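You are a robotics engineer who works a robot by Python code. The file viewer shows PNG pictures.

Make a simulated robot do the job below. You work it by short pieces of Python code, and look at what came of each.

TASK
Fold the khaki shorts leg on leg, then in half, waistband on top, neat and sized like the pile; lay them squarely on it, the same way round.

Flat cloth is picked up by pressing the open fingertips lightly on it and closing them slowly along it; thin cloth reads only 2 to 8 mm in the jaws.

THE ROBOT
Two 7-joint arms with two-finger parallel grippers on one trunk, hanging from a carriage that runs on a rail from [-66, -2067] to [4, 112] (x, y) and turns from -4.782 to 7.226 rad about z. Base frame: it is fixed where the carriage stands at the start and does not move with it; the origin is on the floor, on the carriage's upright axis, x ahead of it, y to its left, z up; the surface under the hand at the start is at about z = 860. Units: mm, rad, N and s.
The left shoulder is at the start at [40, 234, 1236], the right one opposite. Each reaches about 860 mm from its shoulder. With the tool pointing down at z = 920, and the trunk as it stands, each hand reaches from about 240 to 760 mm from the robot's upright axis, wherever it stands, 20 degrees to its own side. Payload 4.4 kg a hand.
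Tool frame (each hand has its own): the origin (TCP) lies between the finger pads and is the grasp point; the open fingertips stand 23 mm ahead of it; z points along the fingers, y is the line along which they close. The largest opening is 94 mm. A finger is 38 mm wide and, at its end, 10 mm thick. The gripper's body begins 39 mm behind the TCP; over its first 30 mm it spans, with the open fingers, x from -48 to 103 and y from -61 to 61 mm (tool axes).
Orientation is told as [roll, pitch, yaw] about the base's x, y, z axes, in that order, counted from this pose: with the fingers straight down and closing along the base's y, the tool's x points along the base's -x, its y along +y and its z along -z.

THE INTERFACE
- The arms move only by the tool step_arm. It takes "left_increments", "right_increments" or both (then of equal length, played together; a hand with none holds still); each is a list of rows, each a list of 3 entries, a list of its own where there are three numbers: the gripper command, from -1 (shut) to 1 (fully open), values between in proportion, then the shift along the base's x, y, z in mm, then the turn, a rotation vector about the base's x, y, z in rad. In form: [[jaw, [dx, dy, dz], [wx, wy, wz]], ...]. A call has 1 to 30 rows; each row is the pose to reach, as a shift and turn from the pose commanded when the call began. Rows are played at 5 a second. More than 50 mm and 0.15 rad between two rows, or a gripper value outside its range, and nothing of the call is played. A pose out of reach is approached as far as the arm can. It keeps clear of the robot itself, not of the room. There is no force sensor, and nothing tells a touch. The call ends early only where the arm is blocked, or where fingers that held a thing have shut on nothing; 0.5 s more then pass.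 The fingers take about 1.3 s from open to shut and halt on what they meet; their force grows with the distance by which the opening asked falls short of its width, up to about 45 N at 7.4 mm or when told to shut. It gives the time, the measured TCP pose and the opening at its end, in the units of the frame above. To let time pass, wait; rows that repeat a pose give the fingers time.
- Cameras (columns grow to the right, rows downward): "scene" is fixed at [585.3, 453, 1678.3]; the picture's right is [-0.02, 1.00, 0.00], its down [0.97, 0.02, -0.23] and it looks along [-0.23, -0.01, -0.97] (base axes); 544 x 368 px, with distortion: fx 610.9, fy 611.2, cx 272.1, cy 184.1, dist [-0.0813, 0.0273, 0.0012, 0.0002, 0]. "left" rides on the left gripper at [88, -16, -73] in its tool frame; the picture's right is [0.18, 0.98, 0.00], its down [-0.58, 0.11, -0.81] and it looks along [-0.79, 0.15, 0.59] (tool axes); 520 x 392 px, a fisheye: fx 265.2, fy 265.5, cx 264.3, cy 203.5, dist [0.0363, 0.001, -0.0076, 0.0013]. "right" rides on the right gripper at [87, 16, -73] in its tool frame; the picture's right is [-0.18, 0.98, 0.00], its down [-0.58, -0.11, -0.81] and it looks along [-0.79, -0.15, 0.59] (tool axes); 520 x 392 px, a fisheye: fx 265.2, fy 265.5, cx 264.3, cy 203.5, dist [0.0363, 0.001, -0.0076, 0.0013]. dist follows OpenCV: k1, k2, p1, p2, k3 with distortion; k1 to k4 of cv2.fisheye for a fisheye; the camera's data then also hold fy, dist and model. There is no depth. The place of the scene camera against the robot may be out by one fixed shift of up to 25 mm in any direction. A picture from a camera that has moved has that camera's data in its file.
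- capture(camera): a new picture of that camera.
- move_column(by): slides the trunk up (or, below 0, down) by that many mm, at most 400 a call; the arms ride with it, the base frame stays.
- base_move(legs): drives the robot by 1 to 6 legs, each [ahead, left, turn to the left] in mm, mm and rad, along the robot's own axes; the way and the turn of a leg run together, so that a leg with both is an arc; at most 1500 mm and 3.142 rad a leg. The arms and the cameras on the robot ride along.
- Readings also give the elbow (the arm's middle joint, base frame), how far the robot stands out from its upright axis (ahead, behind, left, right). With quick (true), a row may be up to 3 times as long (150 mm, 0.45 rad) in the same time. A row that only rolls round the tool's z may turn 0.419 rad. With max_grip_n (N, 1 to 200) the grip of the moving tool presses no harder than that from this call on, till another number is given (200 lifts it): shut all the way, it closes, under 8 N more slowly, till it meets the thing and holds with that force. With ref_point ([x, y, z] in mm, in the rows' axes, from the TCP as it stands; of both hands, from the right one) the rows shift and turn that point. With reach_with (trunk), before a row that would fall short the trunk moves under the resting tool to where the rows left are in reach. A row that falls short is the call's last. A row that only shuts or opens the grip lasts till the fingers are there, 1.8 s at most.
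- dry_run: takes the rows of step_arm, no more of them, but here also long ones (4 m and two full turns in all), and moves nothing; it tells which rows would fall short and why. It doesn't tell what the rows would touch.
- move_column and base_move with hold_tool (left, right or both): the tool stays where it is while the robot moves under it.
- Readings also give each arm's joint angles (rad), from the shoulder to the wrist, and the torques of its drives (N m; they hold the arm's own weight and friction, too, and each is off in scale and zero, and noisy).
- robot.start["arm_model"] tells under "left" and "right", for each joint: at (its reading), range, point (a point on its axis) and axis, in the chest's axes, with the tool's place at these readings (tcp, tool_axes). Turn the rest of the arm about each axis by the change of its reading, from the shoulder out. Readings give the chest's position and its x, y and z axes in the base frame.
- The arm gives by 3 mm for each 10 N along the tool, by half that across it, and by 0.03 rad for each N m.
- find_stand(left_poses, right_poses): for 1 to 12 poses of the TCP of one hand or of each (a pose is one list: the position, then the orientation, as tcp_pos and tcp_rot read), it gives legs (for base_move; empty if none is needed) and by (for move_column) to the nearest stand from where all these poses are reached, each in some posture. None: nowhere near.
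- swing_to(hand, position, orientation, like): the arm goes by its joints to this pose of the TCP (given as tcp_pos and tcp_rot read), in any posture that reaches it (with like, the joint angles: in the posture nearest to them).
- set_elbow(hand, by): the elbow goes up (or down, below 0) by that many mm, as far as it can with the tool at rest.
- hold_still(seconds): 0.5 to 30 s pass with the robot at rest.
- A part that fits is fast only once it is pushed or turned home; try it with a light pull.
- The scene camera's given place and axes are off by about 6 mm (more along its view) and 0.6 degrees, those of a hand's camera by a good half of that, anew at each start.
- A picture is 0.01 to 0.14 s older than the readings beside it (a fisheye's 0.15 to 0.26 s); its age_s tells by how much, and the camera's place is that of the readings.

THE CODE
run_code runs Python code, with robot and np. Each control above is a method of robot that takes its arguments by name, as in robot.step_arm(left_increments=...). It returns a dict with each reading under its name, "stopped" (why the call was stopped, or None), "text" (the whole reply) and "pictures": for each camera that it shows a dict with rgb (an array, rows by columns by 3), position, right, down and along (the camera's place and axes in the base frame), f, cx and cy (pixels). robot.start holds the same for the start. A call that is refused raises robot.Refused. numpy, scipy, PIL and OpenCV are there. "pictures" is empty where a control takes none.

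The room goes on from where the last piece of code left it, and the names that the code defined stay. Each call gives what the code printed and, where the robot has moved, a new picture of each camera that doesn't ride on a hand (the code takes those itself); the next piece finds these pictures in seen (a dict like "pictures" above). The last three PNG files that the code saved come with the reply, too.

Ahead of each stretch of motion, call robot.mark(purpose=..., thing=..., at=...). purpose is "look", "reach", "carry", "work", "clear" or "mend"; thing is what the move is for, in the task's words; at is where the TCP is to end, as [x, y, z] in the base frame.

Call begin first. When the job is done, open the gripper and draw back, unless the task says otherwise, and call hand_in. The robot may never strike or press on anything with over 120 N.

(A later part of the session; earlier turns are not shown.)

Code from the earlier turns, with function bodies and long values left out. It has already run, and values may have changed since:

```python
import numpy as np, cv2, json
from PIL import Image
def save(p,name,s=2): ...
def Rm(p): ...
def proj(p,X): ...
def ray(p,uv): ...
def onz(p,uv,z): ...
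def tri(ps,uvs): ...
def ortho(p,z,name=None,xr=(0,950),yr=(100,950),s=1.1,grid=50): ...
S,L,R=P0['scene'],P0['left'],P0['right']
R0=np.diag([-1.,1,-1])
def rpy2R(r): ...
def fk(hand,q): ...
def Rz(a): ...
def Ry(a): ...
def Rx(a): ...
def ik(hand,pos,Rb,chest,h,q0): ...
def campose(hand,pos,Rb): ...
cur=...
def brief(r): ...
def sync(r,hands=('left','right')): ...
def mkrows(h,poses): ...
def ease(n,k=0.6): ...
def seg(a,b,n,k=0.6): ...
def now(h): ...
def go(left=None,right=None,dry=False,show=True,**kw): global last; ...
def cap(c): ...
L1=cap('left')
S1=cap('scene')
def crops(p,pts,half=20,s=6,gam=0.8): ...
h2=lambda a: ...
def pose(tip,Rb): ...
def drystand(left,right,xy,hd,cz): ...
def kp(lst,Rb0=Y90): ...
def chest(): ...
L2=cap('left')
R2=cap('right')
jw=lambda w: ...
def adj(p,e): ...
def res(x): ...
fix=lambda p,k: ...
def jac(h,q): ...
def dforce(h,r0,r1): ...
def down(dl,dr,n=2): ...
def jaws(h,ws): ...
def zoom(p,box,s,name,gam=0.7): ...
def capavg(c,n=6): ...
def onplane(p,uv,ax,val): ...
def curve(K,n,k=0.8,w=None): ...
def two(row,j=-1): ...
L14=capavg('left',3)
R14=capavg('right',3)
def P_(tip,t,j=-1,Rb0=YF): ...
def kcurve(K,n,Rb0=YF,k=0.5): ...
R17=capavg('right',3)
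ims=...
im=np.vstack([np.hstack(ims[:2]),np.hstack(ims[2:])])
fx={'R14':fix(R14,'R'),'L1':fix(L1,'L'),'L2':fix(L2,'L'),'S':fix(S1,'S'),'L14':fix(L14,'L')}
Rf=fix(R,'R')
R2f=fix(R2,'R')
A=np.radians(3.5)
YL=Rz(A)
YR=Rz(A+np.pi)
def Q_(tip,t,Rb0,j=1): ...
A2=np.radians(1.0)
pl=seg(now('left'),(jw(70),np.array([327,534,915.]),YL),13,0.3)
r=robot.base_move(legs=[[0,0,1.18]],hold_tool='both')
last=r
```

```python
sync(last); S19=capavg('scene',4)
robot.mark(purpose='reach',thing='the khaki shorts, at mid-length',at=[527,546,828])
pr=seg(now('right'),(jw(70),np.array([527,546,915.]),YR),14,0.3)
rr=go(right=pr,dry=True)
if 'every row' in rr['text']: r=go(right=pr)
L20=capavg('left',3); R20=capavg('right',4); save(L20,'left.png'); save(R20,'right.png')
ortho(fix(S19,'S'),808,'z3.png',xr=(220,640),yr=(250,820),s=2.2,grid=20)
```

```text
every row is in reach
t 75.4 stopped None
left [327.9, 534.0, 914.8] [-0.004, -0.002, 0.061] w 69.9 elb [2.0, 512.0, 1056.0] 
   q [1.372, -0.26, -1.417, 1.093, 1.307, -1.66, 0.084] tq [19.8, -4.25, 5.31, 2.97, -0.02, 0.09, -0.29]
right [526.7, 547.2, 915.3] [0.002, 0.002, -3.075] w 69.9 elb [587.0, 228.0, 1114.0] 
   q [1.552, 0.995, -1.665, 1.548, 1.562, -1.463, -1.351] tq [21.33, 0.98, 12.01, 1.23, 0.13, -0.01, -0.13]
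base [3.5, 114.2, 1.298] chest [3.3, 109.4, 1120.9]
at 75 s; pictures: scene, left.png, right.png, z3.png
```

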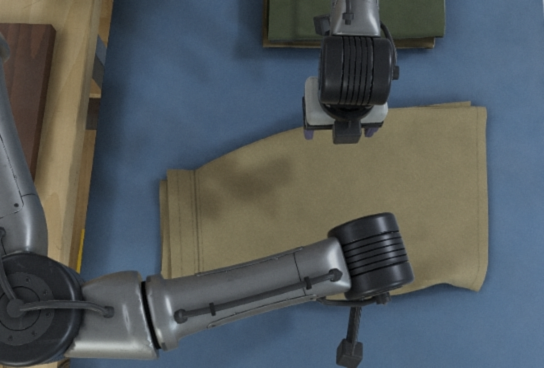

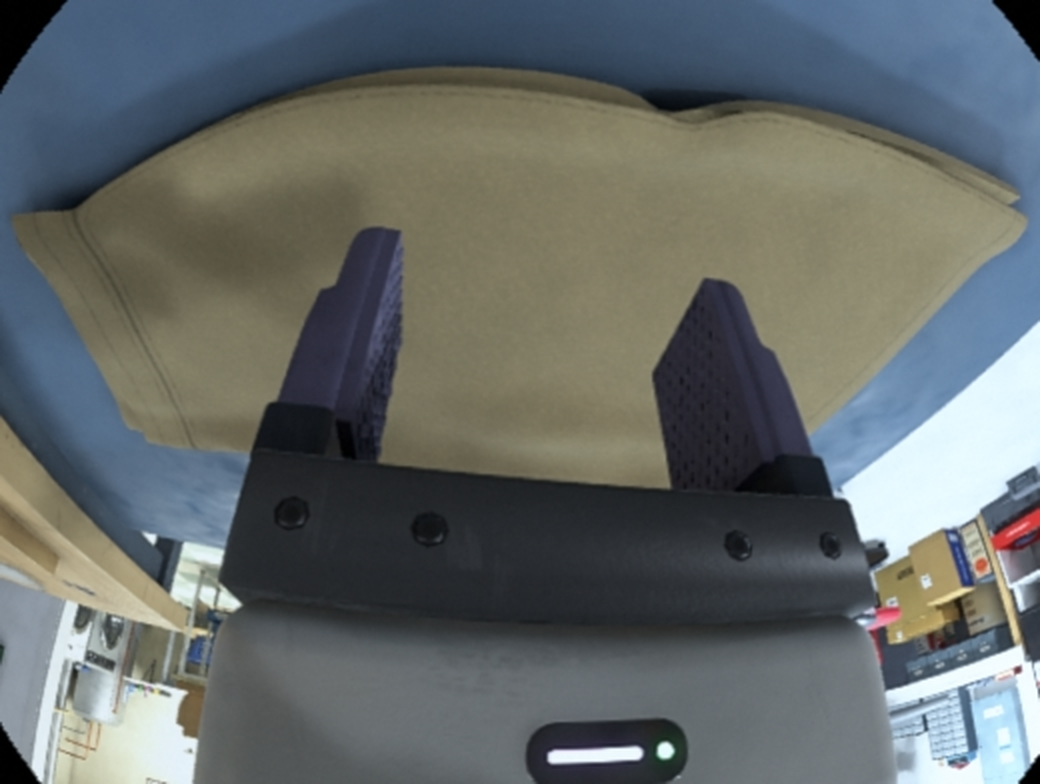

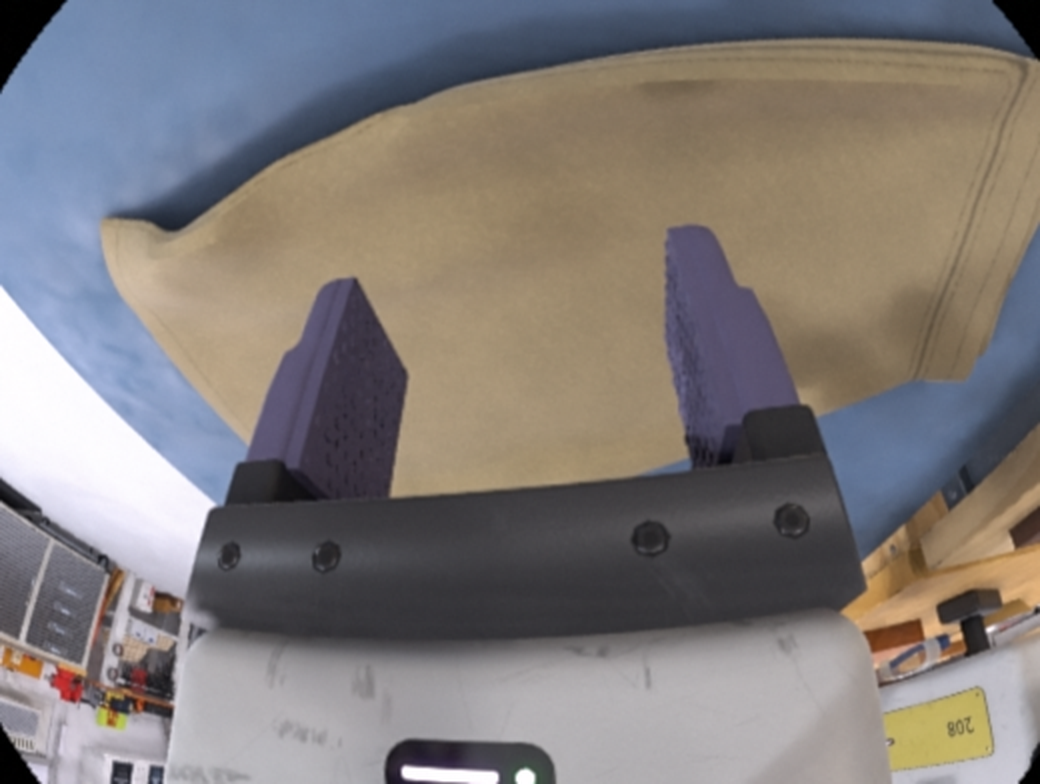

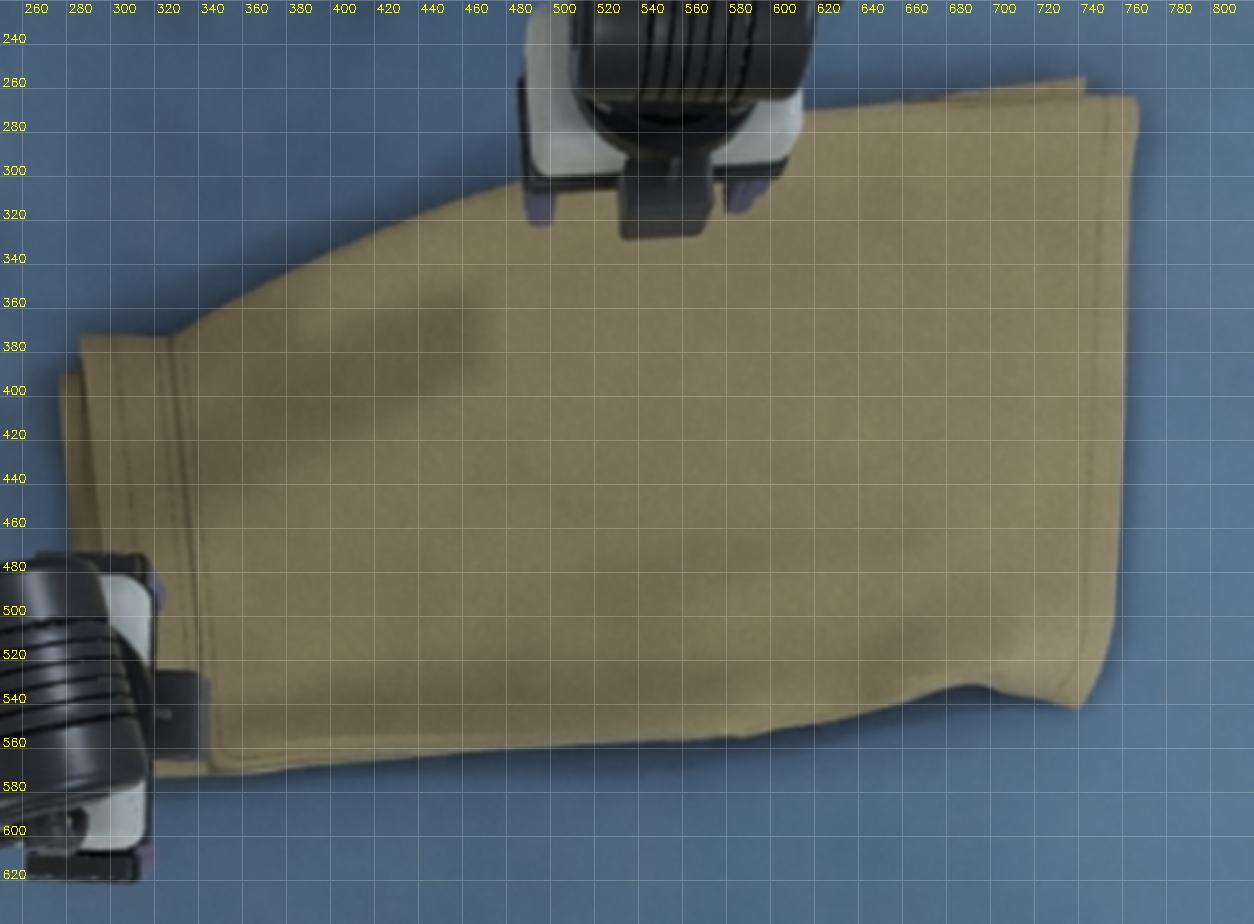

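```python
ra=last
def land(h,p,Rb,j,n=7):
    a=now(h); mid=(j,np.array(p,float)+[0,0,12],Rb)
    return seg(a,mid,n-2,0.6)+seg(mid,(j,np.array(p,float),Rb),3,0)
robot.mark(purpose='reach',thing='the khaki shorts, at mid-length',at=[527,551,828])
r=go(land('left',(327,539,825.5),YL,jw(70)),land('right',(526,551,825.5),YR,jw(70)))
print([round(dforce(h,ra,r),1) for h in ('left','right')])
L21=capavg('left',3); R21=capavg('right',5); save(L21,'left.png'); save(R21,'right.png'); zoom(R21,(0,80,200,220),6,'z.png')
```

```text
t 77.3 stopped None
left [327.1, 539.6, 827.8] [-0.002, -0.002, 0.059] w 69.9 elb [3.0, 498.0, 1011.0] 
   q [1.244, -0.272, -1.491, 0.998, 1.218, -1.539, 0.021] tq [17.47, -5.57, 3.27, 2.42, -0.18, 0.33, -0.2]
right [526.1, 552.0, 828.3] [0.002, 0.003, -3.079] w 69.9 elb [579.0, 242.0, 1079.0] 
   q [1.417, 0.944, -1.71, 1.47, 1.503, -1.302, -1.361] tq [18.91, 1.35, 10.2, 0.35, 0.04, 0.26, -0.21]
base [3.5, 114.1, 1.298] chest [3.7, 109.5, 1121.4]
[-4.7, -4.8]
at 77 s; pictures: scene, left.png, right.png, z.png
```

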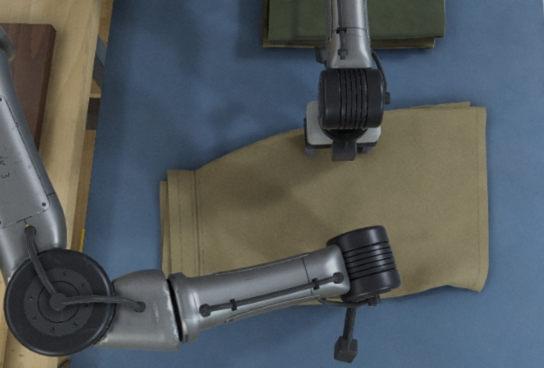

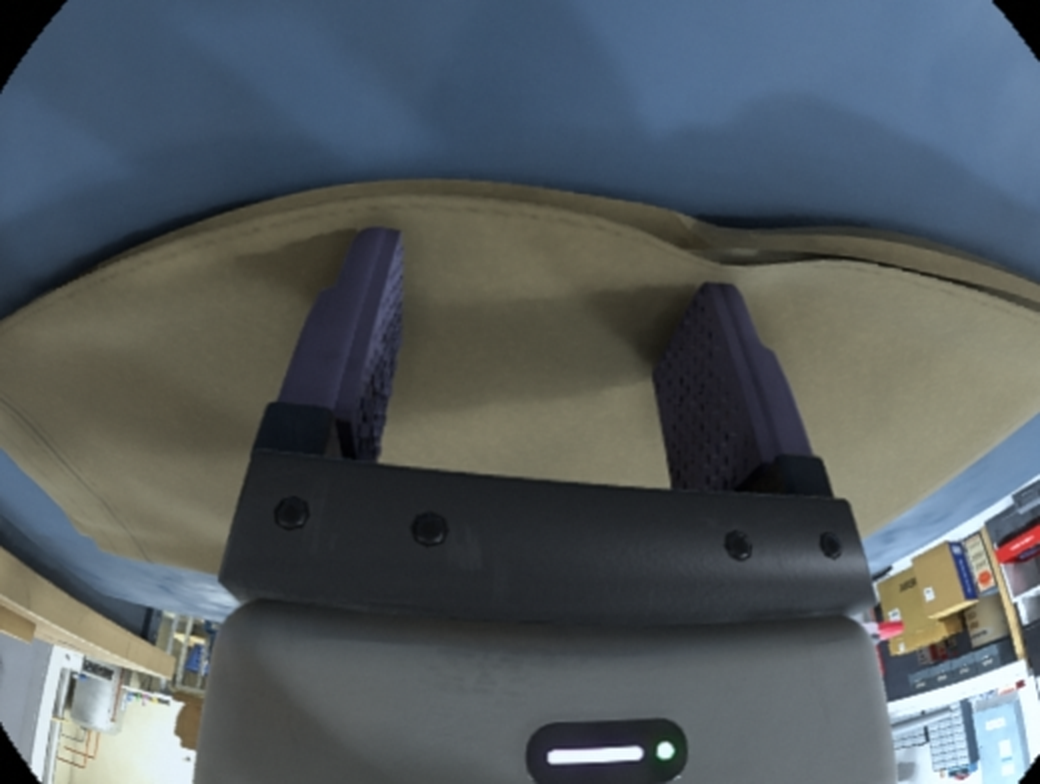

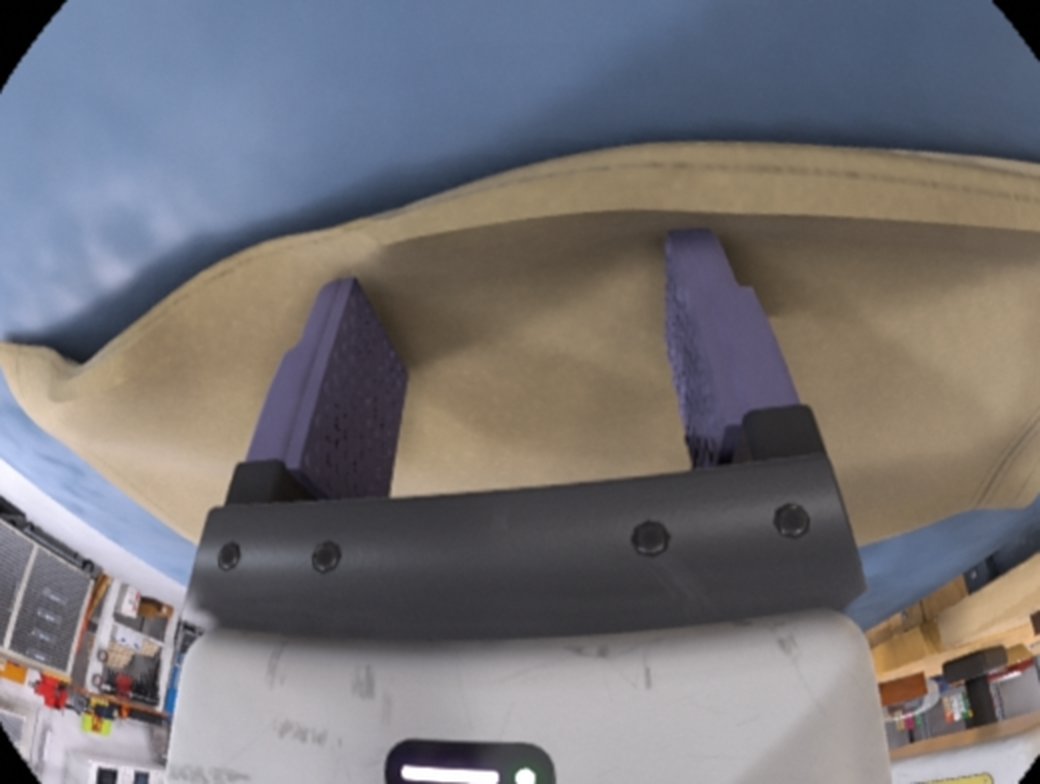

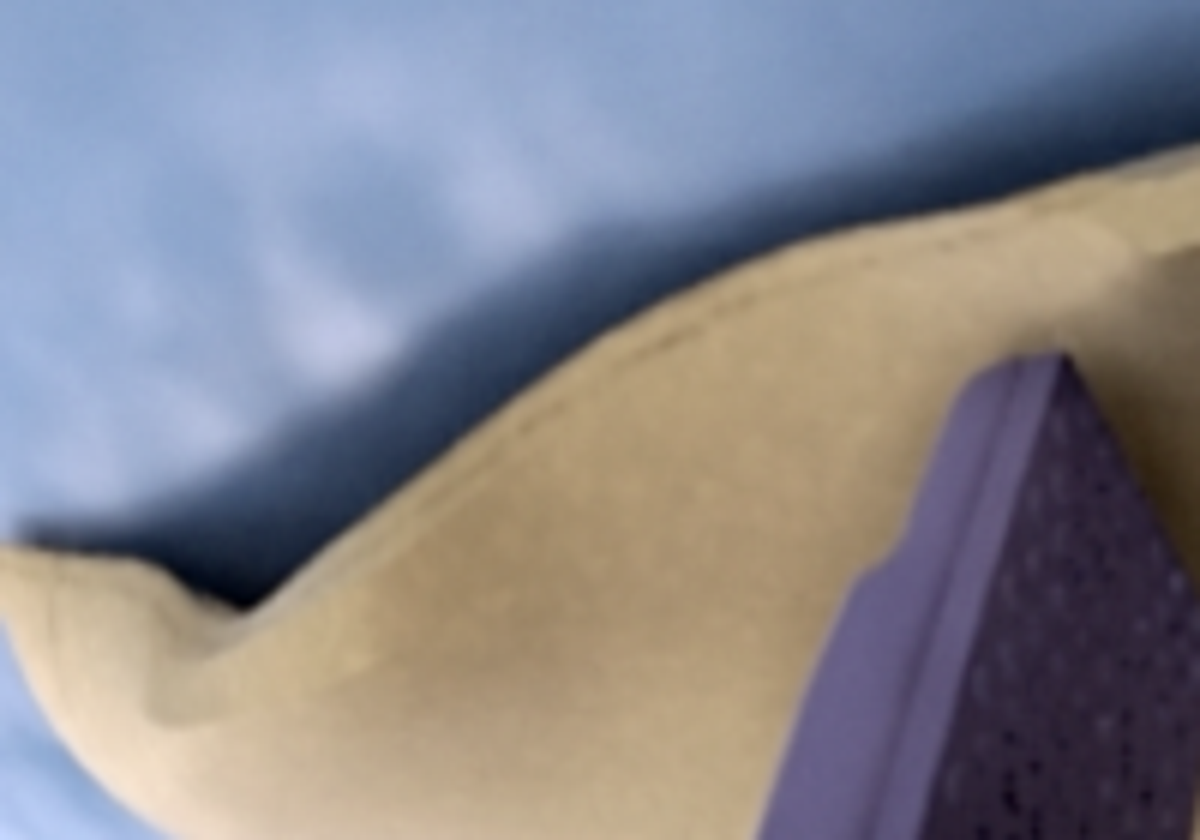

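```python
robot.mark(purpose='work',thing='the khaki shorts, fold in half',at=[526,551,828])
ws=list(np.linspace(70,14,15)[1:])+[8,0,0,0]
r=go(left=jaws('left',ws),right=jaws('right',ws))
L22=capavg('left',3); R22=capavg('right',3); save(L22,'left.png'); save(R22,'right.png')
```

```text
t 84.3 stopped None
left [328.3, 539.8, 828.1] [-0.002, -0.002, 0.061] w 12.0 elb [4.0, 497.0, 1010.0] 
   q [1.243, -0.276, -1.487, 0.993, 1.216, -1.539, 0.021] tq [17.94, -4.35, 3.45, 2.66, -0.29, -0.03, -0.24]
right [526.4, 552.6, 829.5] [-0.009, 0.0, -3.082] w 11.8 elb [580.0, 240.0, 1079.0] 
   q [1.414, 0.949, -1.702, 1.475, 1.501, -1.297, -1.36] tq [17.17, 1.81, 8.67, 0.45, 0.02, -0.11, -0.26]
base [3.5, 114.1, 1.298] chest [3.8, 109.7, 1121.1]
at 84 s; pictures: scene, left.png, right.png
```

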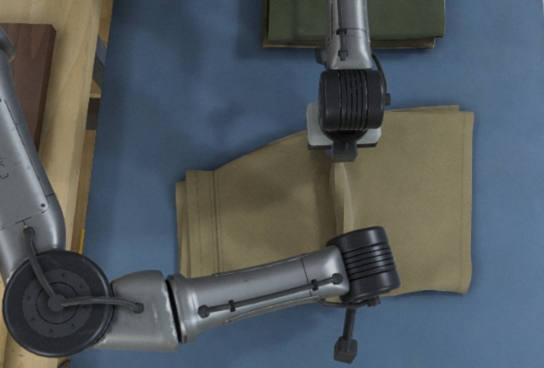

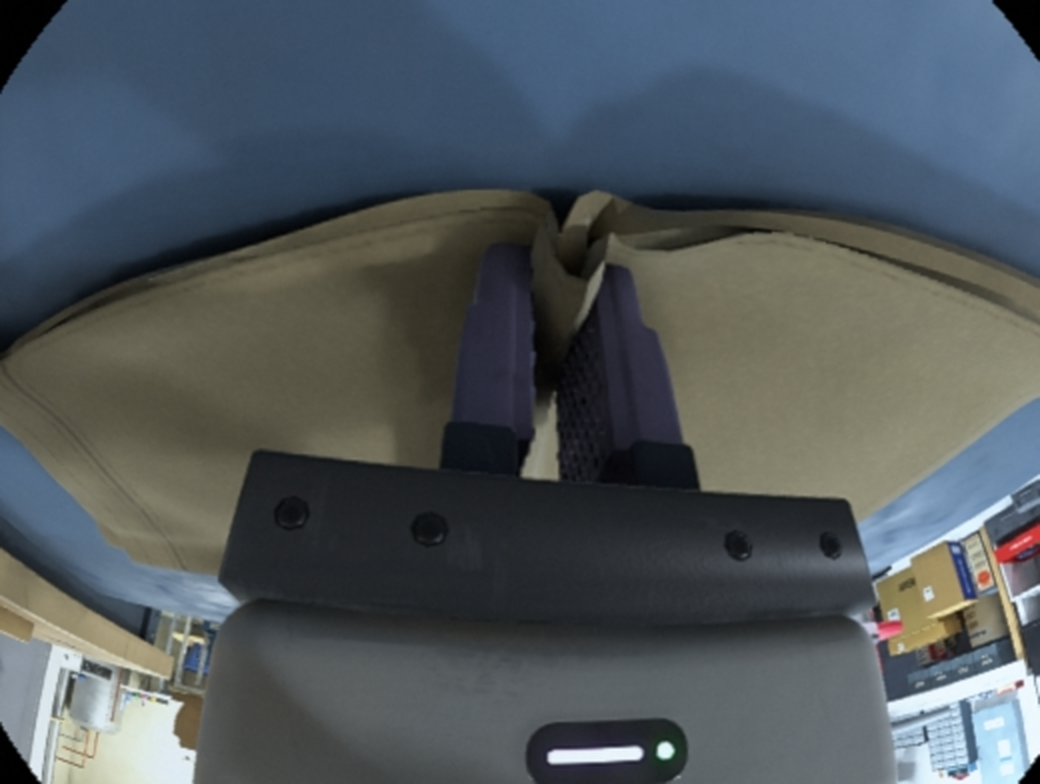

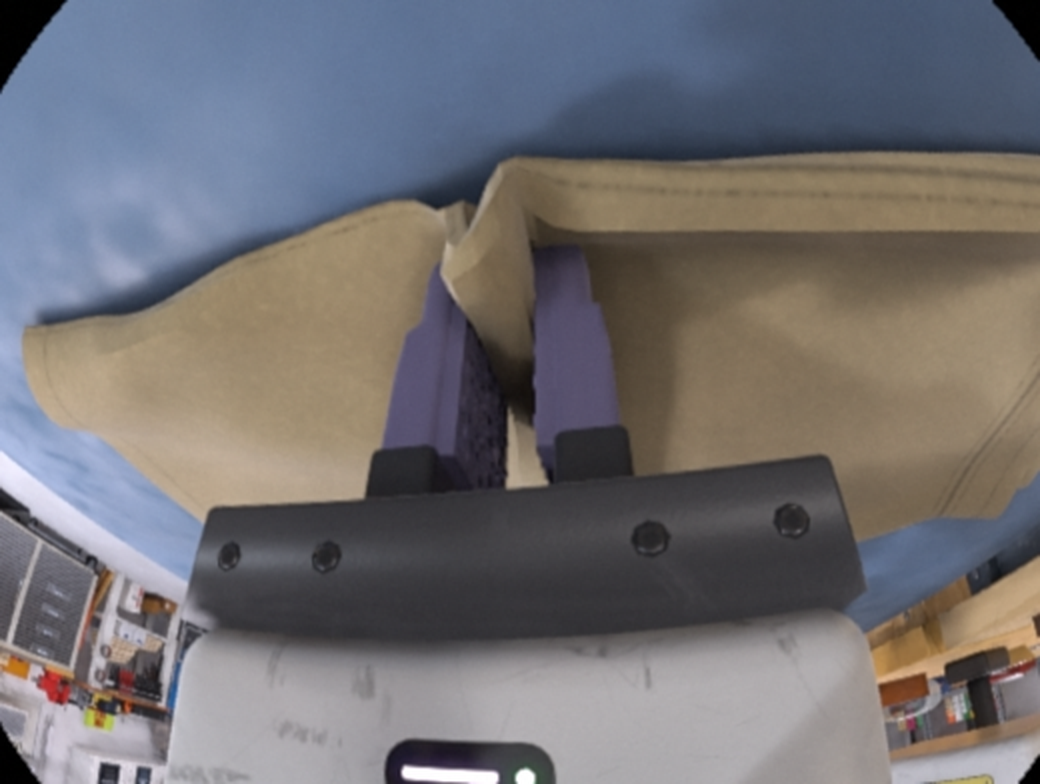

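```python
# row: x,y,z of the right fingertips, yaw of the crease, tilt
def two2(row,jl=-1,jr=-1):
    x,y,z,a,t=row; d=np.array([np.cos(a),np.sin(a),0]); tr=np.array([x,y,z]); tl=tr-199.5*d
    RL=Rz(a)@Rx(-t); RR=RL@Rz(np.pi)
    return (jl,pose(tl,RL),RL),(jr,pose(tr,RR),RR)
K3=[(526,551,803,A,0),(526,548,900,A,0),(524,540,990,A,0),(512,528,1050,A,0),(480,512,1082,A,0),(440,498,1088,A,0)]
up2=[two2(r_) for r_ in curve(K3,20)]
rr=go([a for a,b in up2],[b for a,b in up2],dry=True)
if 'every row' in rr['text']:
    robot.mark(purpose='work',thing='the khaki shorts, fold in half',at=up2[-1][1][1].round().tolist())
    r=go([a for a,b in up2],[b for a,b in up2])
L23=capavg('left',4); R23=capavg('right',4); S23=capavg('scene',3); save(L23,'left.png'); save(R23,'right.png'); save(S23,'scene.png')
```

```text
every row is in reach
t 88.8 stopped None
left [240.2, 486.5, 1111.2] [0.0, 0.0, 0.063] w 7.3 elb [-74.0, 548.0, 1208.0] 
   q [1.792, -0.033, -1.389, 1.52, 1.785, -1.751, 0.353] tq [18.91, 0.36, 6.47, -0.93, 0.15, -0.29, -0.3]
right [439.1, 497.8, 1110.5] [-0.004, 0.0, -3.079] w 11.5 elb [585.0, 217.0, 1190.0] 
   q [1.874, 1.0, -1.543, 1.813, 1.801, -1.801, -1.058] tq [19.37, -2.52, 11.97, -0.65, -0.1, -0.09, -0.25]
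base [3.5, 114.1, 1.298] chest [3.2, 109.1, 1120.8]
at 90 s; pictures: scene, left.png, right.png, scene.png
```

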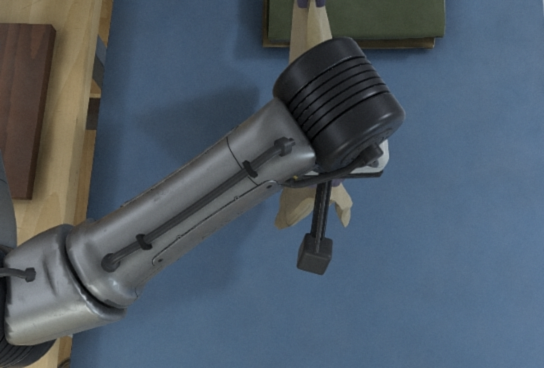

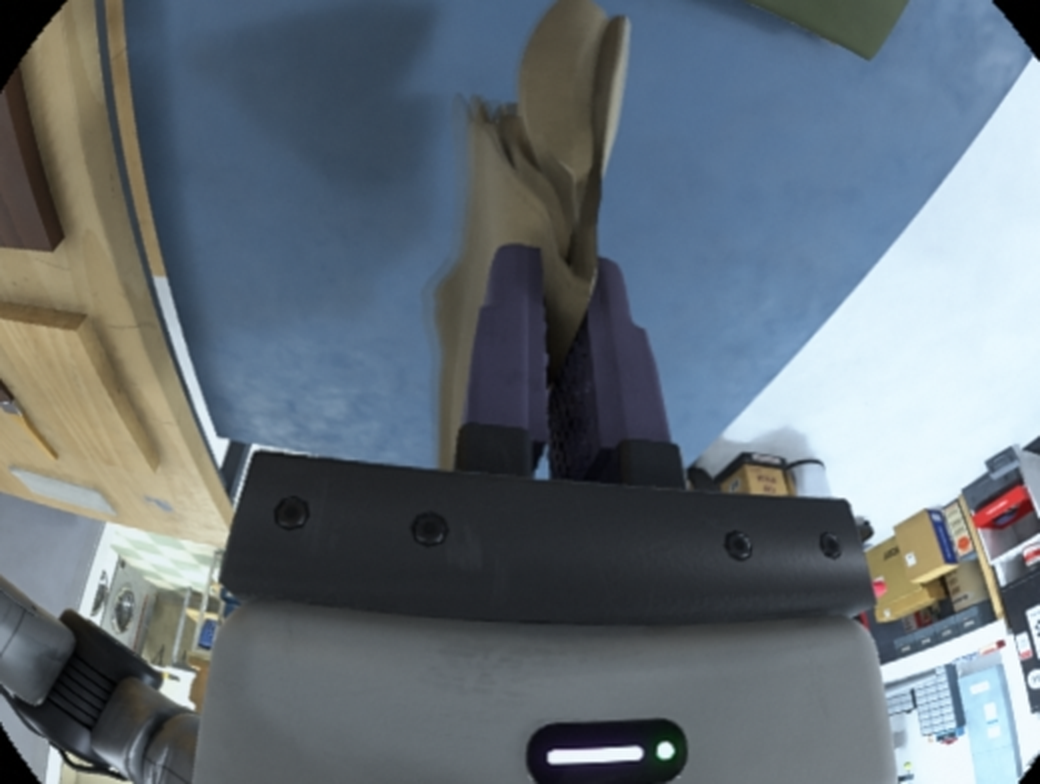

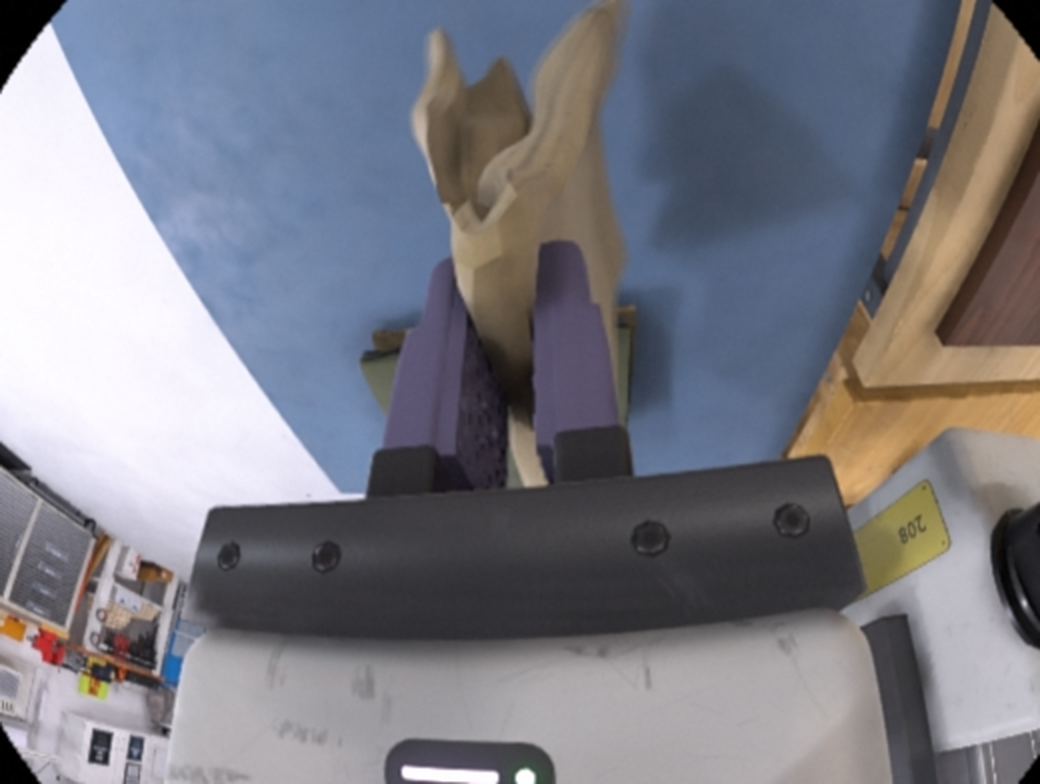

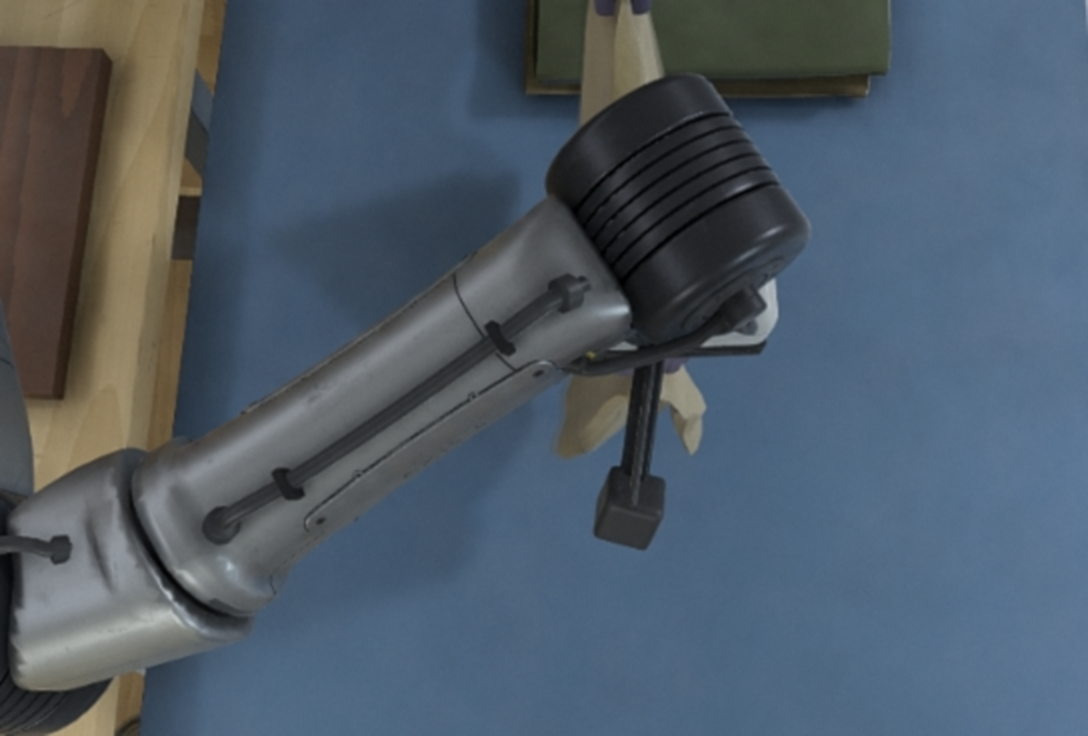

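```python
import time
time.sleep(2.0)
L24=capavg('left',4); R24=capavg('right',4); S24=capavg('scene',3)
rr=robot.capture(camera='left'); print(rr['time'],rr['left_width'],rr['right_width'])
zoom(L24,(190,0,370,200),5,'z.png'); zoom(R24,(170,0,350,200),5,'z2.png'); zoom(S24,(240,140,400,260),6,'z3.png')
```

```text
Traceback (most recent call last):
  File "code39", line 5, in <module>
    rr=robot.capture(camera='left'); print(rr['time'],rr['left_width'],rr['right_width'])
                                           ~~^^^^^^^^
KeyError: 'time'
at 91 s; pictures: none, as the robot has not moved
```

```python
zoom(L24,(190,0,370,200),5,'z.png'); zoom(R24,(170,0,350,200),5,'z2.png'); zoom(S24,(240,140,400,260),6,'z3.png')
```

```text
at 91 s; pictures: z.png, z2.png, z3.png
```

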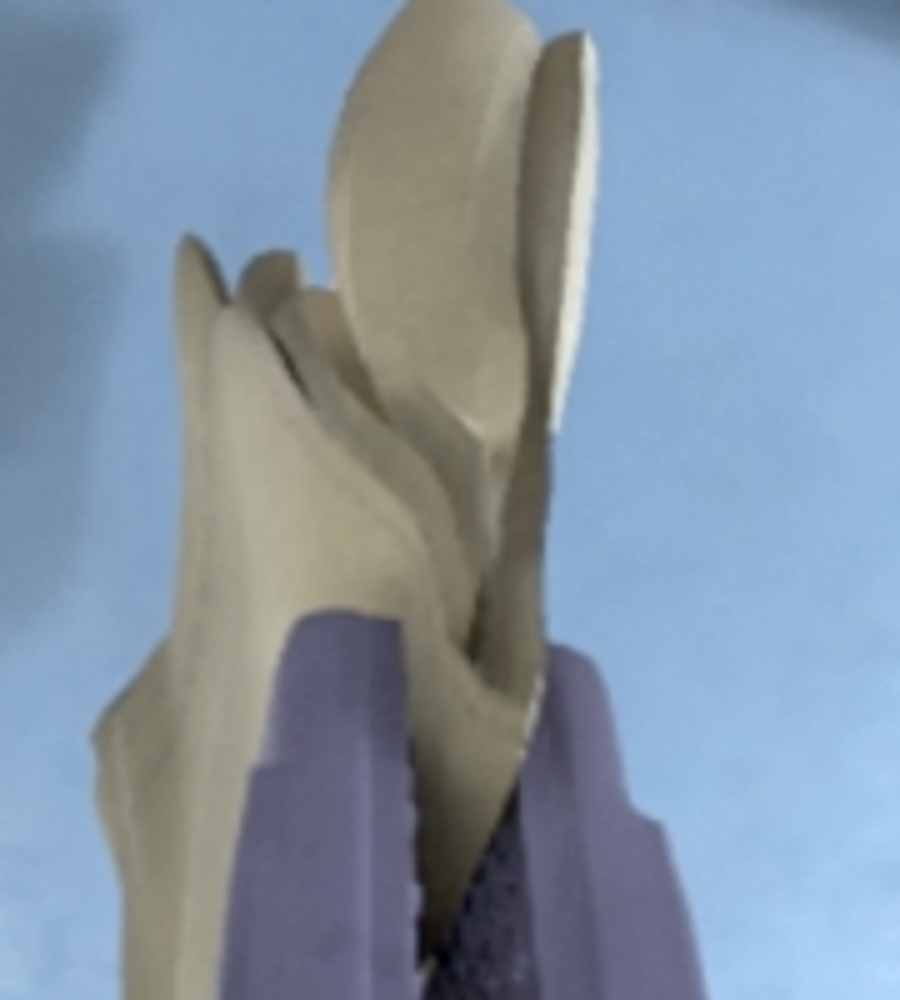

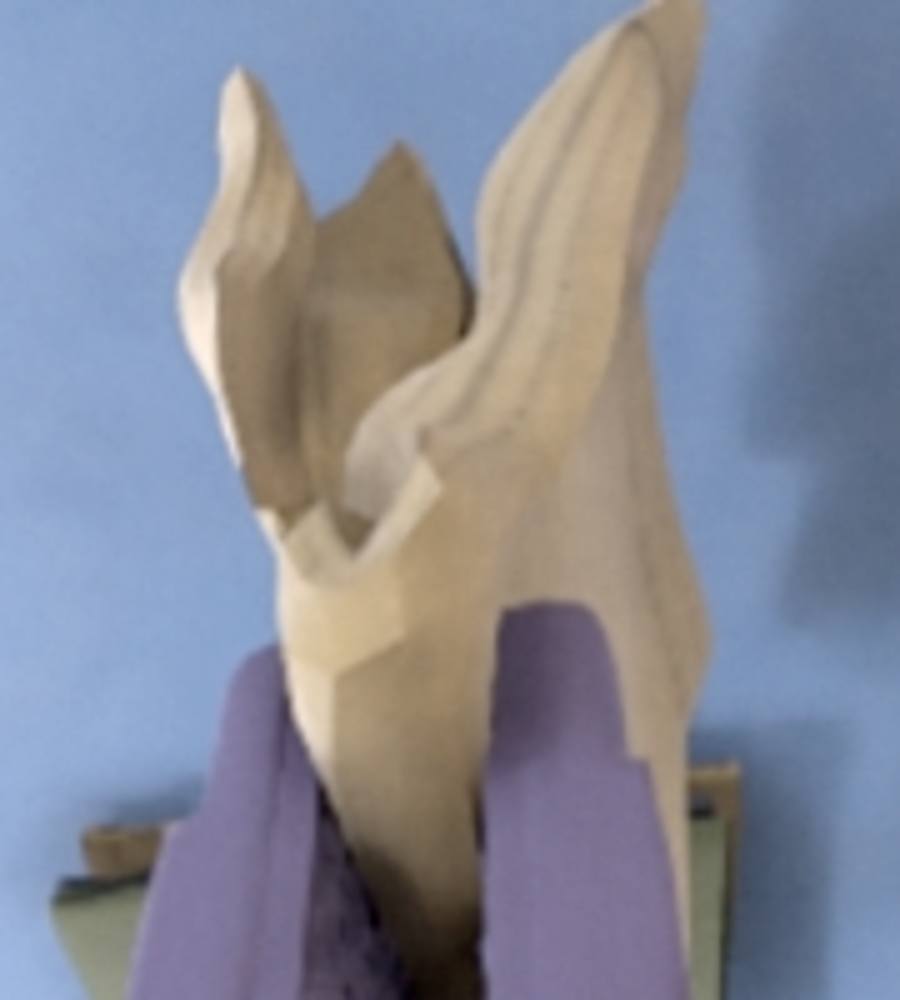

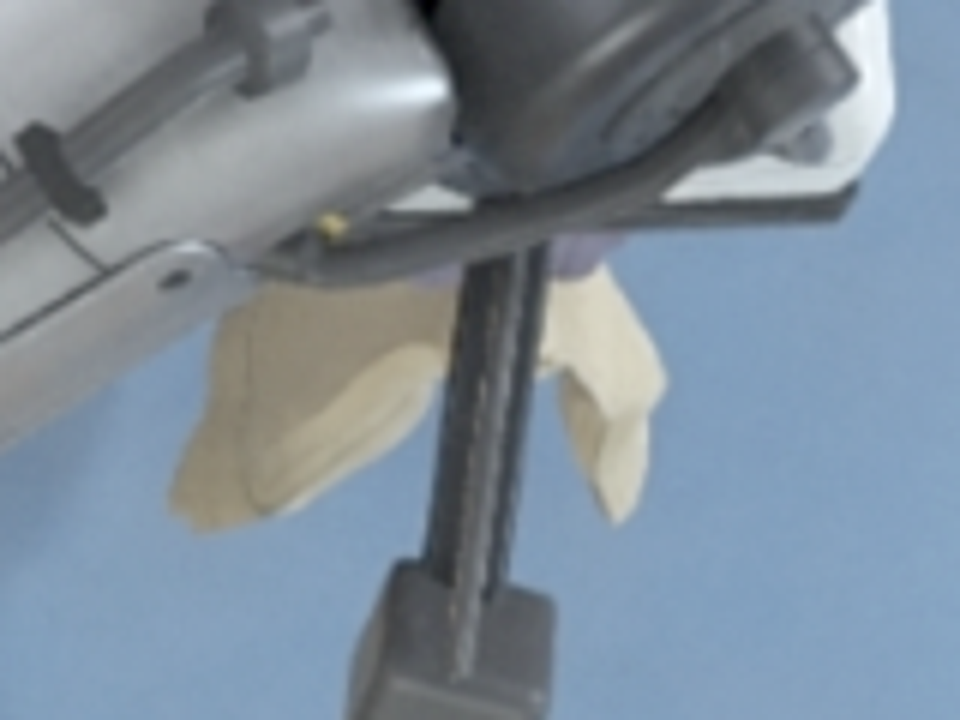

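```python
Rq=fix(R24,'R'); Sq=fix(S24,'S'); Lq=fix(L24,'L')
print('top leg inner corner',tri([Rq,Sq],[(218,13.5),(342.5,226.5)]))
print('waist front centre',tri([Rq,Sq],[(170+635/5,22/5),(240+262/6,140+515/6)]))
for z in (890,905,920,940): print(z,'lower leg corner',onz(Rq,(250,28.5),z).round(),'hem meets',onz(Rq,(233,44),z).round())
for z in (860,880,895,910): print(z,'top leg outer',onz(Lq,(190+585/5,35/5),z).round(),'lower outer',onz(Lq,(190+480/5,-4),z).round(),'waist outer',onz(Lq,(190+188/5,235/5),z).round(),onz(Lq,(190+280/5,250/5),z).round())
R24=capavg('right',10); zoom(R24,(200,0,300,130),9,'z2.png',1.0)
```

```text
top leg inner corner (array([470.33329682, 535.74841592, 912.49817632]), [1.9559090984234875, 1.955909098423465])
waist front centre (array([466.38723732, 459.75149763, 890.92816045]), [0.1434563250364866, 0.1434563250365012])
890 lower leg corner [[444. 511. 890.]] hem meets [[429. 532. 890.]]
905 lower leg corner [[449. 510. 905.]] hem meets [[434. 530. 905.]]
920 lower leg corner [[453. 508. 920.]] hem meets [[440. 527. 920.]]
940 lower leg corner [[459. 507. 940.]] hem meets [[446. 524. 940.]]
860 top leg outer [[207. 523. 860.]] lower outer [[201. 497. 860.]] waist outer [[279. 446. 860.]] [[278. 468. 860.]]
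880 top leg outer [[203. 519. 880.]] lower outer [[198. 494. 880.]] waist outer [[271. 447. 880.]] [[270. 468. 880.]]
895 top leg outer [[201. 516. 895.]] lower outer [[196. 493. 895.]] waist outer [[265. 447. 895.]] [[265. 468. 895.]]
910 top leg outer [[198. 513. 910.]] lower outer [[194. 491. 910.]] waist outer [[260. 448. 910.]] [[259. 467. 910.]]
at 91 s; pictures: z2.png
```

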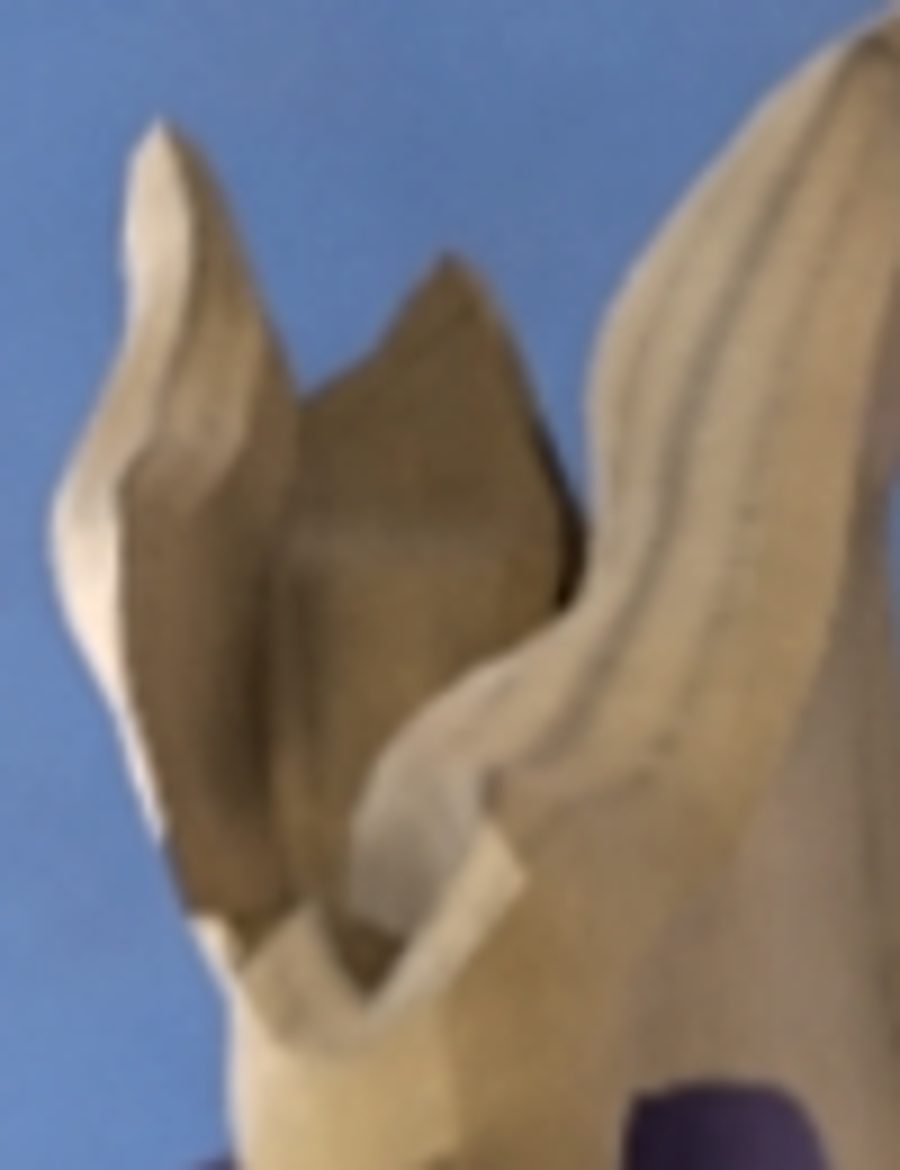

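```python
r=robot.hold_still(seconds=0.5); last=r; print(r['left_width'],r['right_width'])
zoom(R21,(0,90,170,230),6,'z.png',0.45); zoom(R22,(0,90,170,230),6,'z3.png',0.45)
R25=capavg('right',12)
a=R25['rgb'][5:125,205:285].astype(float); g=a.mean(2); g=np.clip((g-35)/(125-35),0,1)
Image.fromarray((g*255).astype(np.uint8)).resize((720,1080),Image.BICUBIC).save('z2.png')
```

```text
7.3 11.5
at 92 s; pictures: scene, z.png, z3.png, z2.png
```

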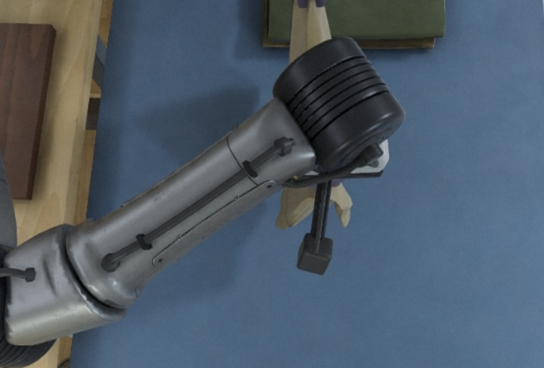

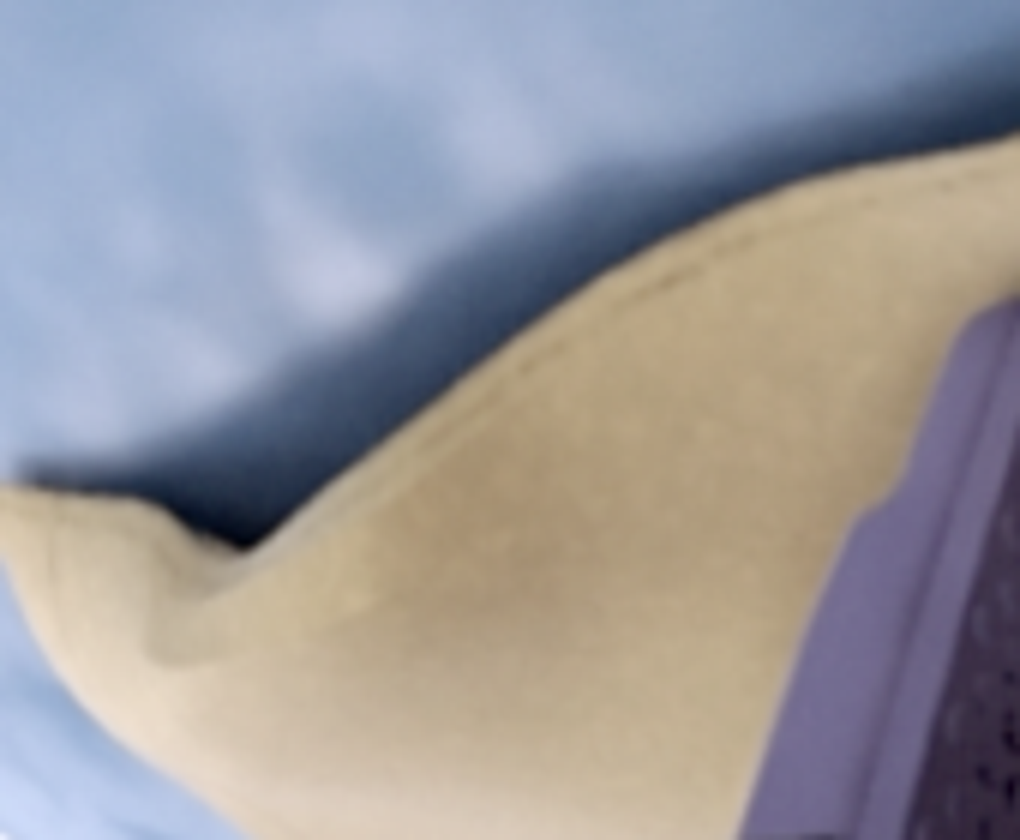

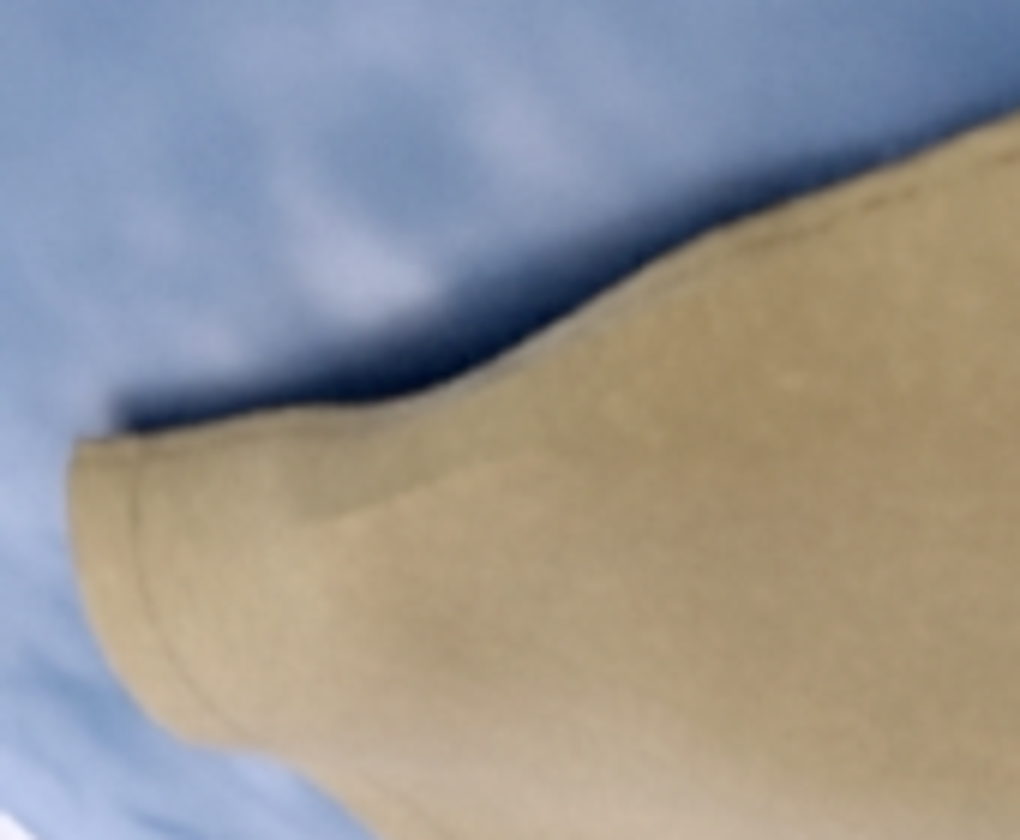

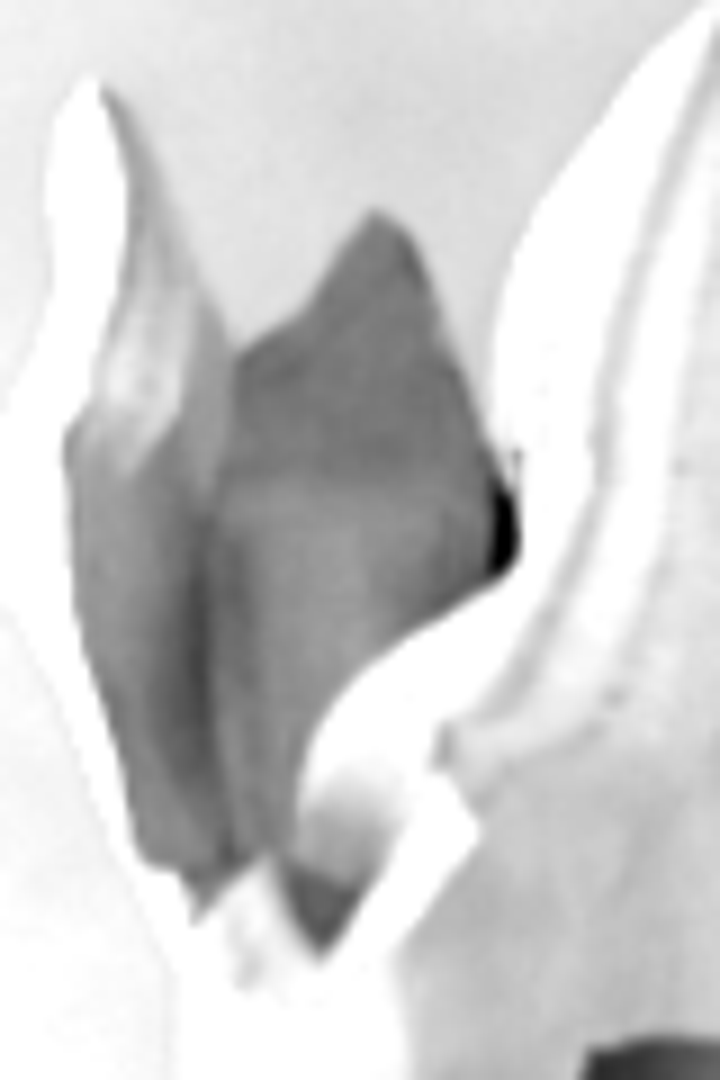

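```python
def rel(h,ds): return [(-1,cur[h]['p']+np.array(d,float),cur[h]['R']) for d in ds]
ds=[(0,22,60)]*2+[(0,-22,-15)]*2+[(0,22,60)]*2+[(0,-22,-15)]*2+[(0,-10,0)]*2
pl,pr=rel('left',ds),rel('right',ds)
rr=go(pl,pr,dry=True)
if 'every row' in rr['text']:
    robot.mark(purpose='mend',thing='the khaki shorts, tucked leg edge',at=pr[-1][1].round().tolist())
    r=go(pl,pr,quick=True)
time.sleep(2.5)
L26=capavg('left',3); R26=capavg('right',4); S26=capavg('scene',3)
zoom(L26,(190,0,370,200),5,'z.png'); zoom(R26,(170,0,350,200),5,'z2.png')
```

```text
every row is in reach
t 94.3 stopped None
left [240.7, 476.0, 1110.9] [0.0, 0.0, 0.063] w 7.3 elb [-75.0, 545.0, 1222.0] 
   q [1.831, -0.033, -1.433, 1.543, 1.831, -1.703, 0.372] tq [18.96, 0.7, 6.89, -1.05, 0.05, -0.14, -0.23]
right [439.5, 488.2, 1111.0] [-0.004, 0.0, -3.079] w 11.5 elb [587.0, 205.0, 1201.0] 
   q [1.941, 1.023, -1.623, 1.847, 1.829, -1.768, -1.056] tq [19.52, -3.54, 11.61, -1.55, 0.09, -0.31, -0.22]
base [3.5, 114.2, 1.298] chest [3.2, 109.2, 1121.9]
at 98 s; pictures: scene, z.png, z2.png
```

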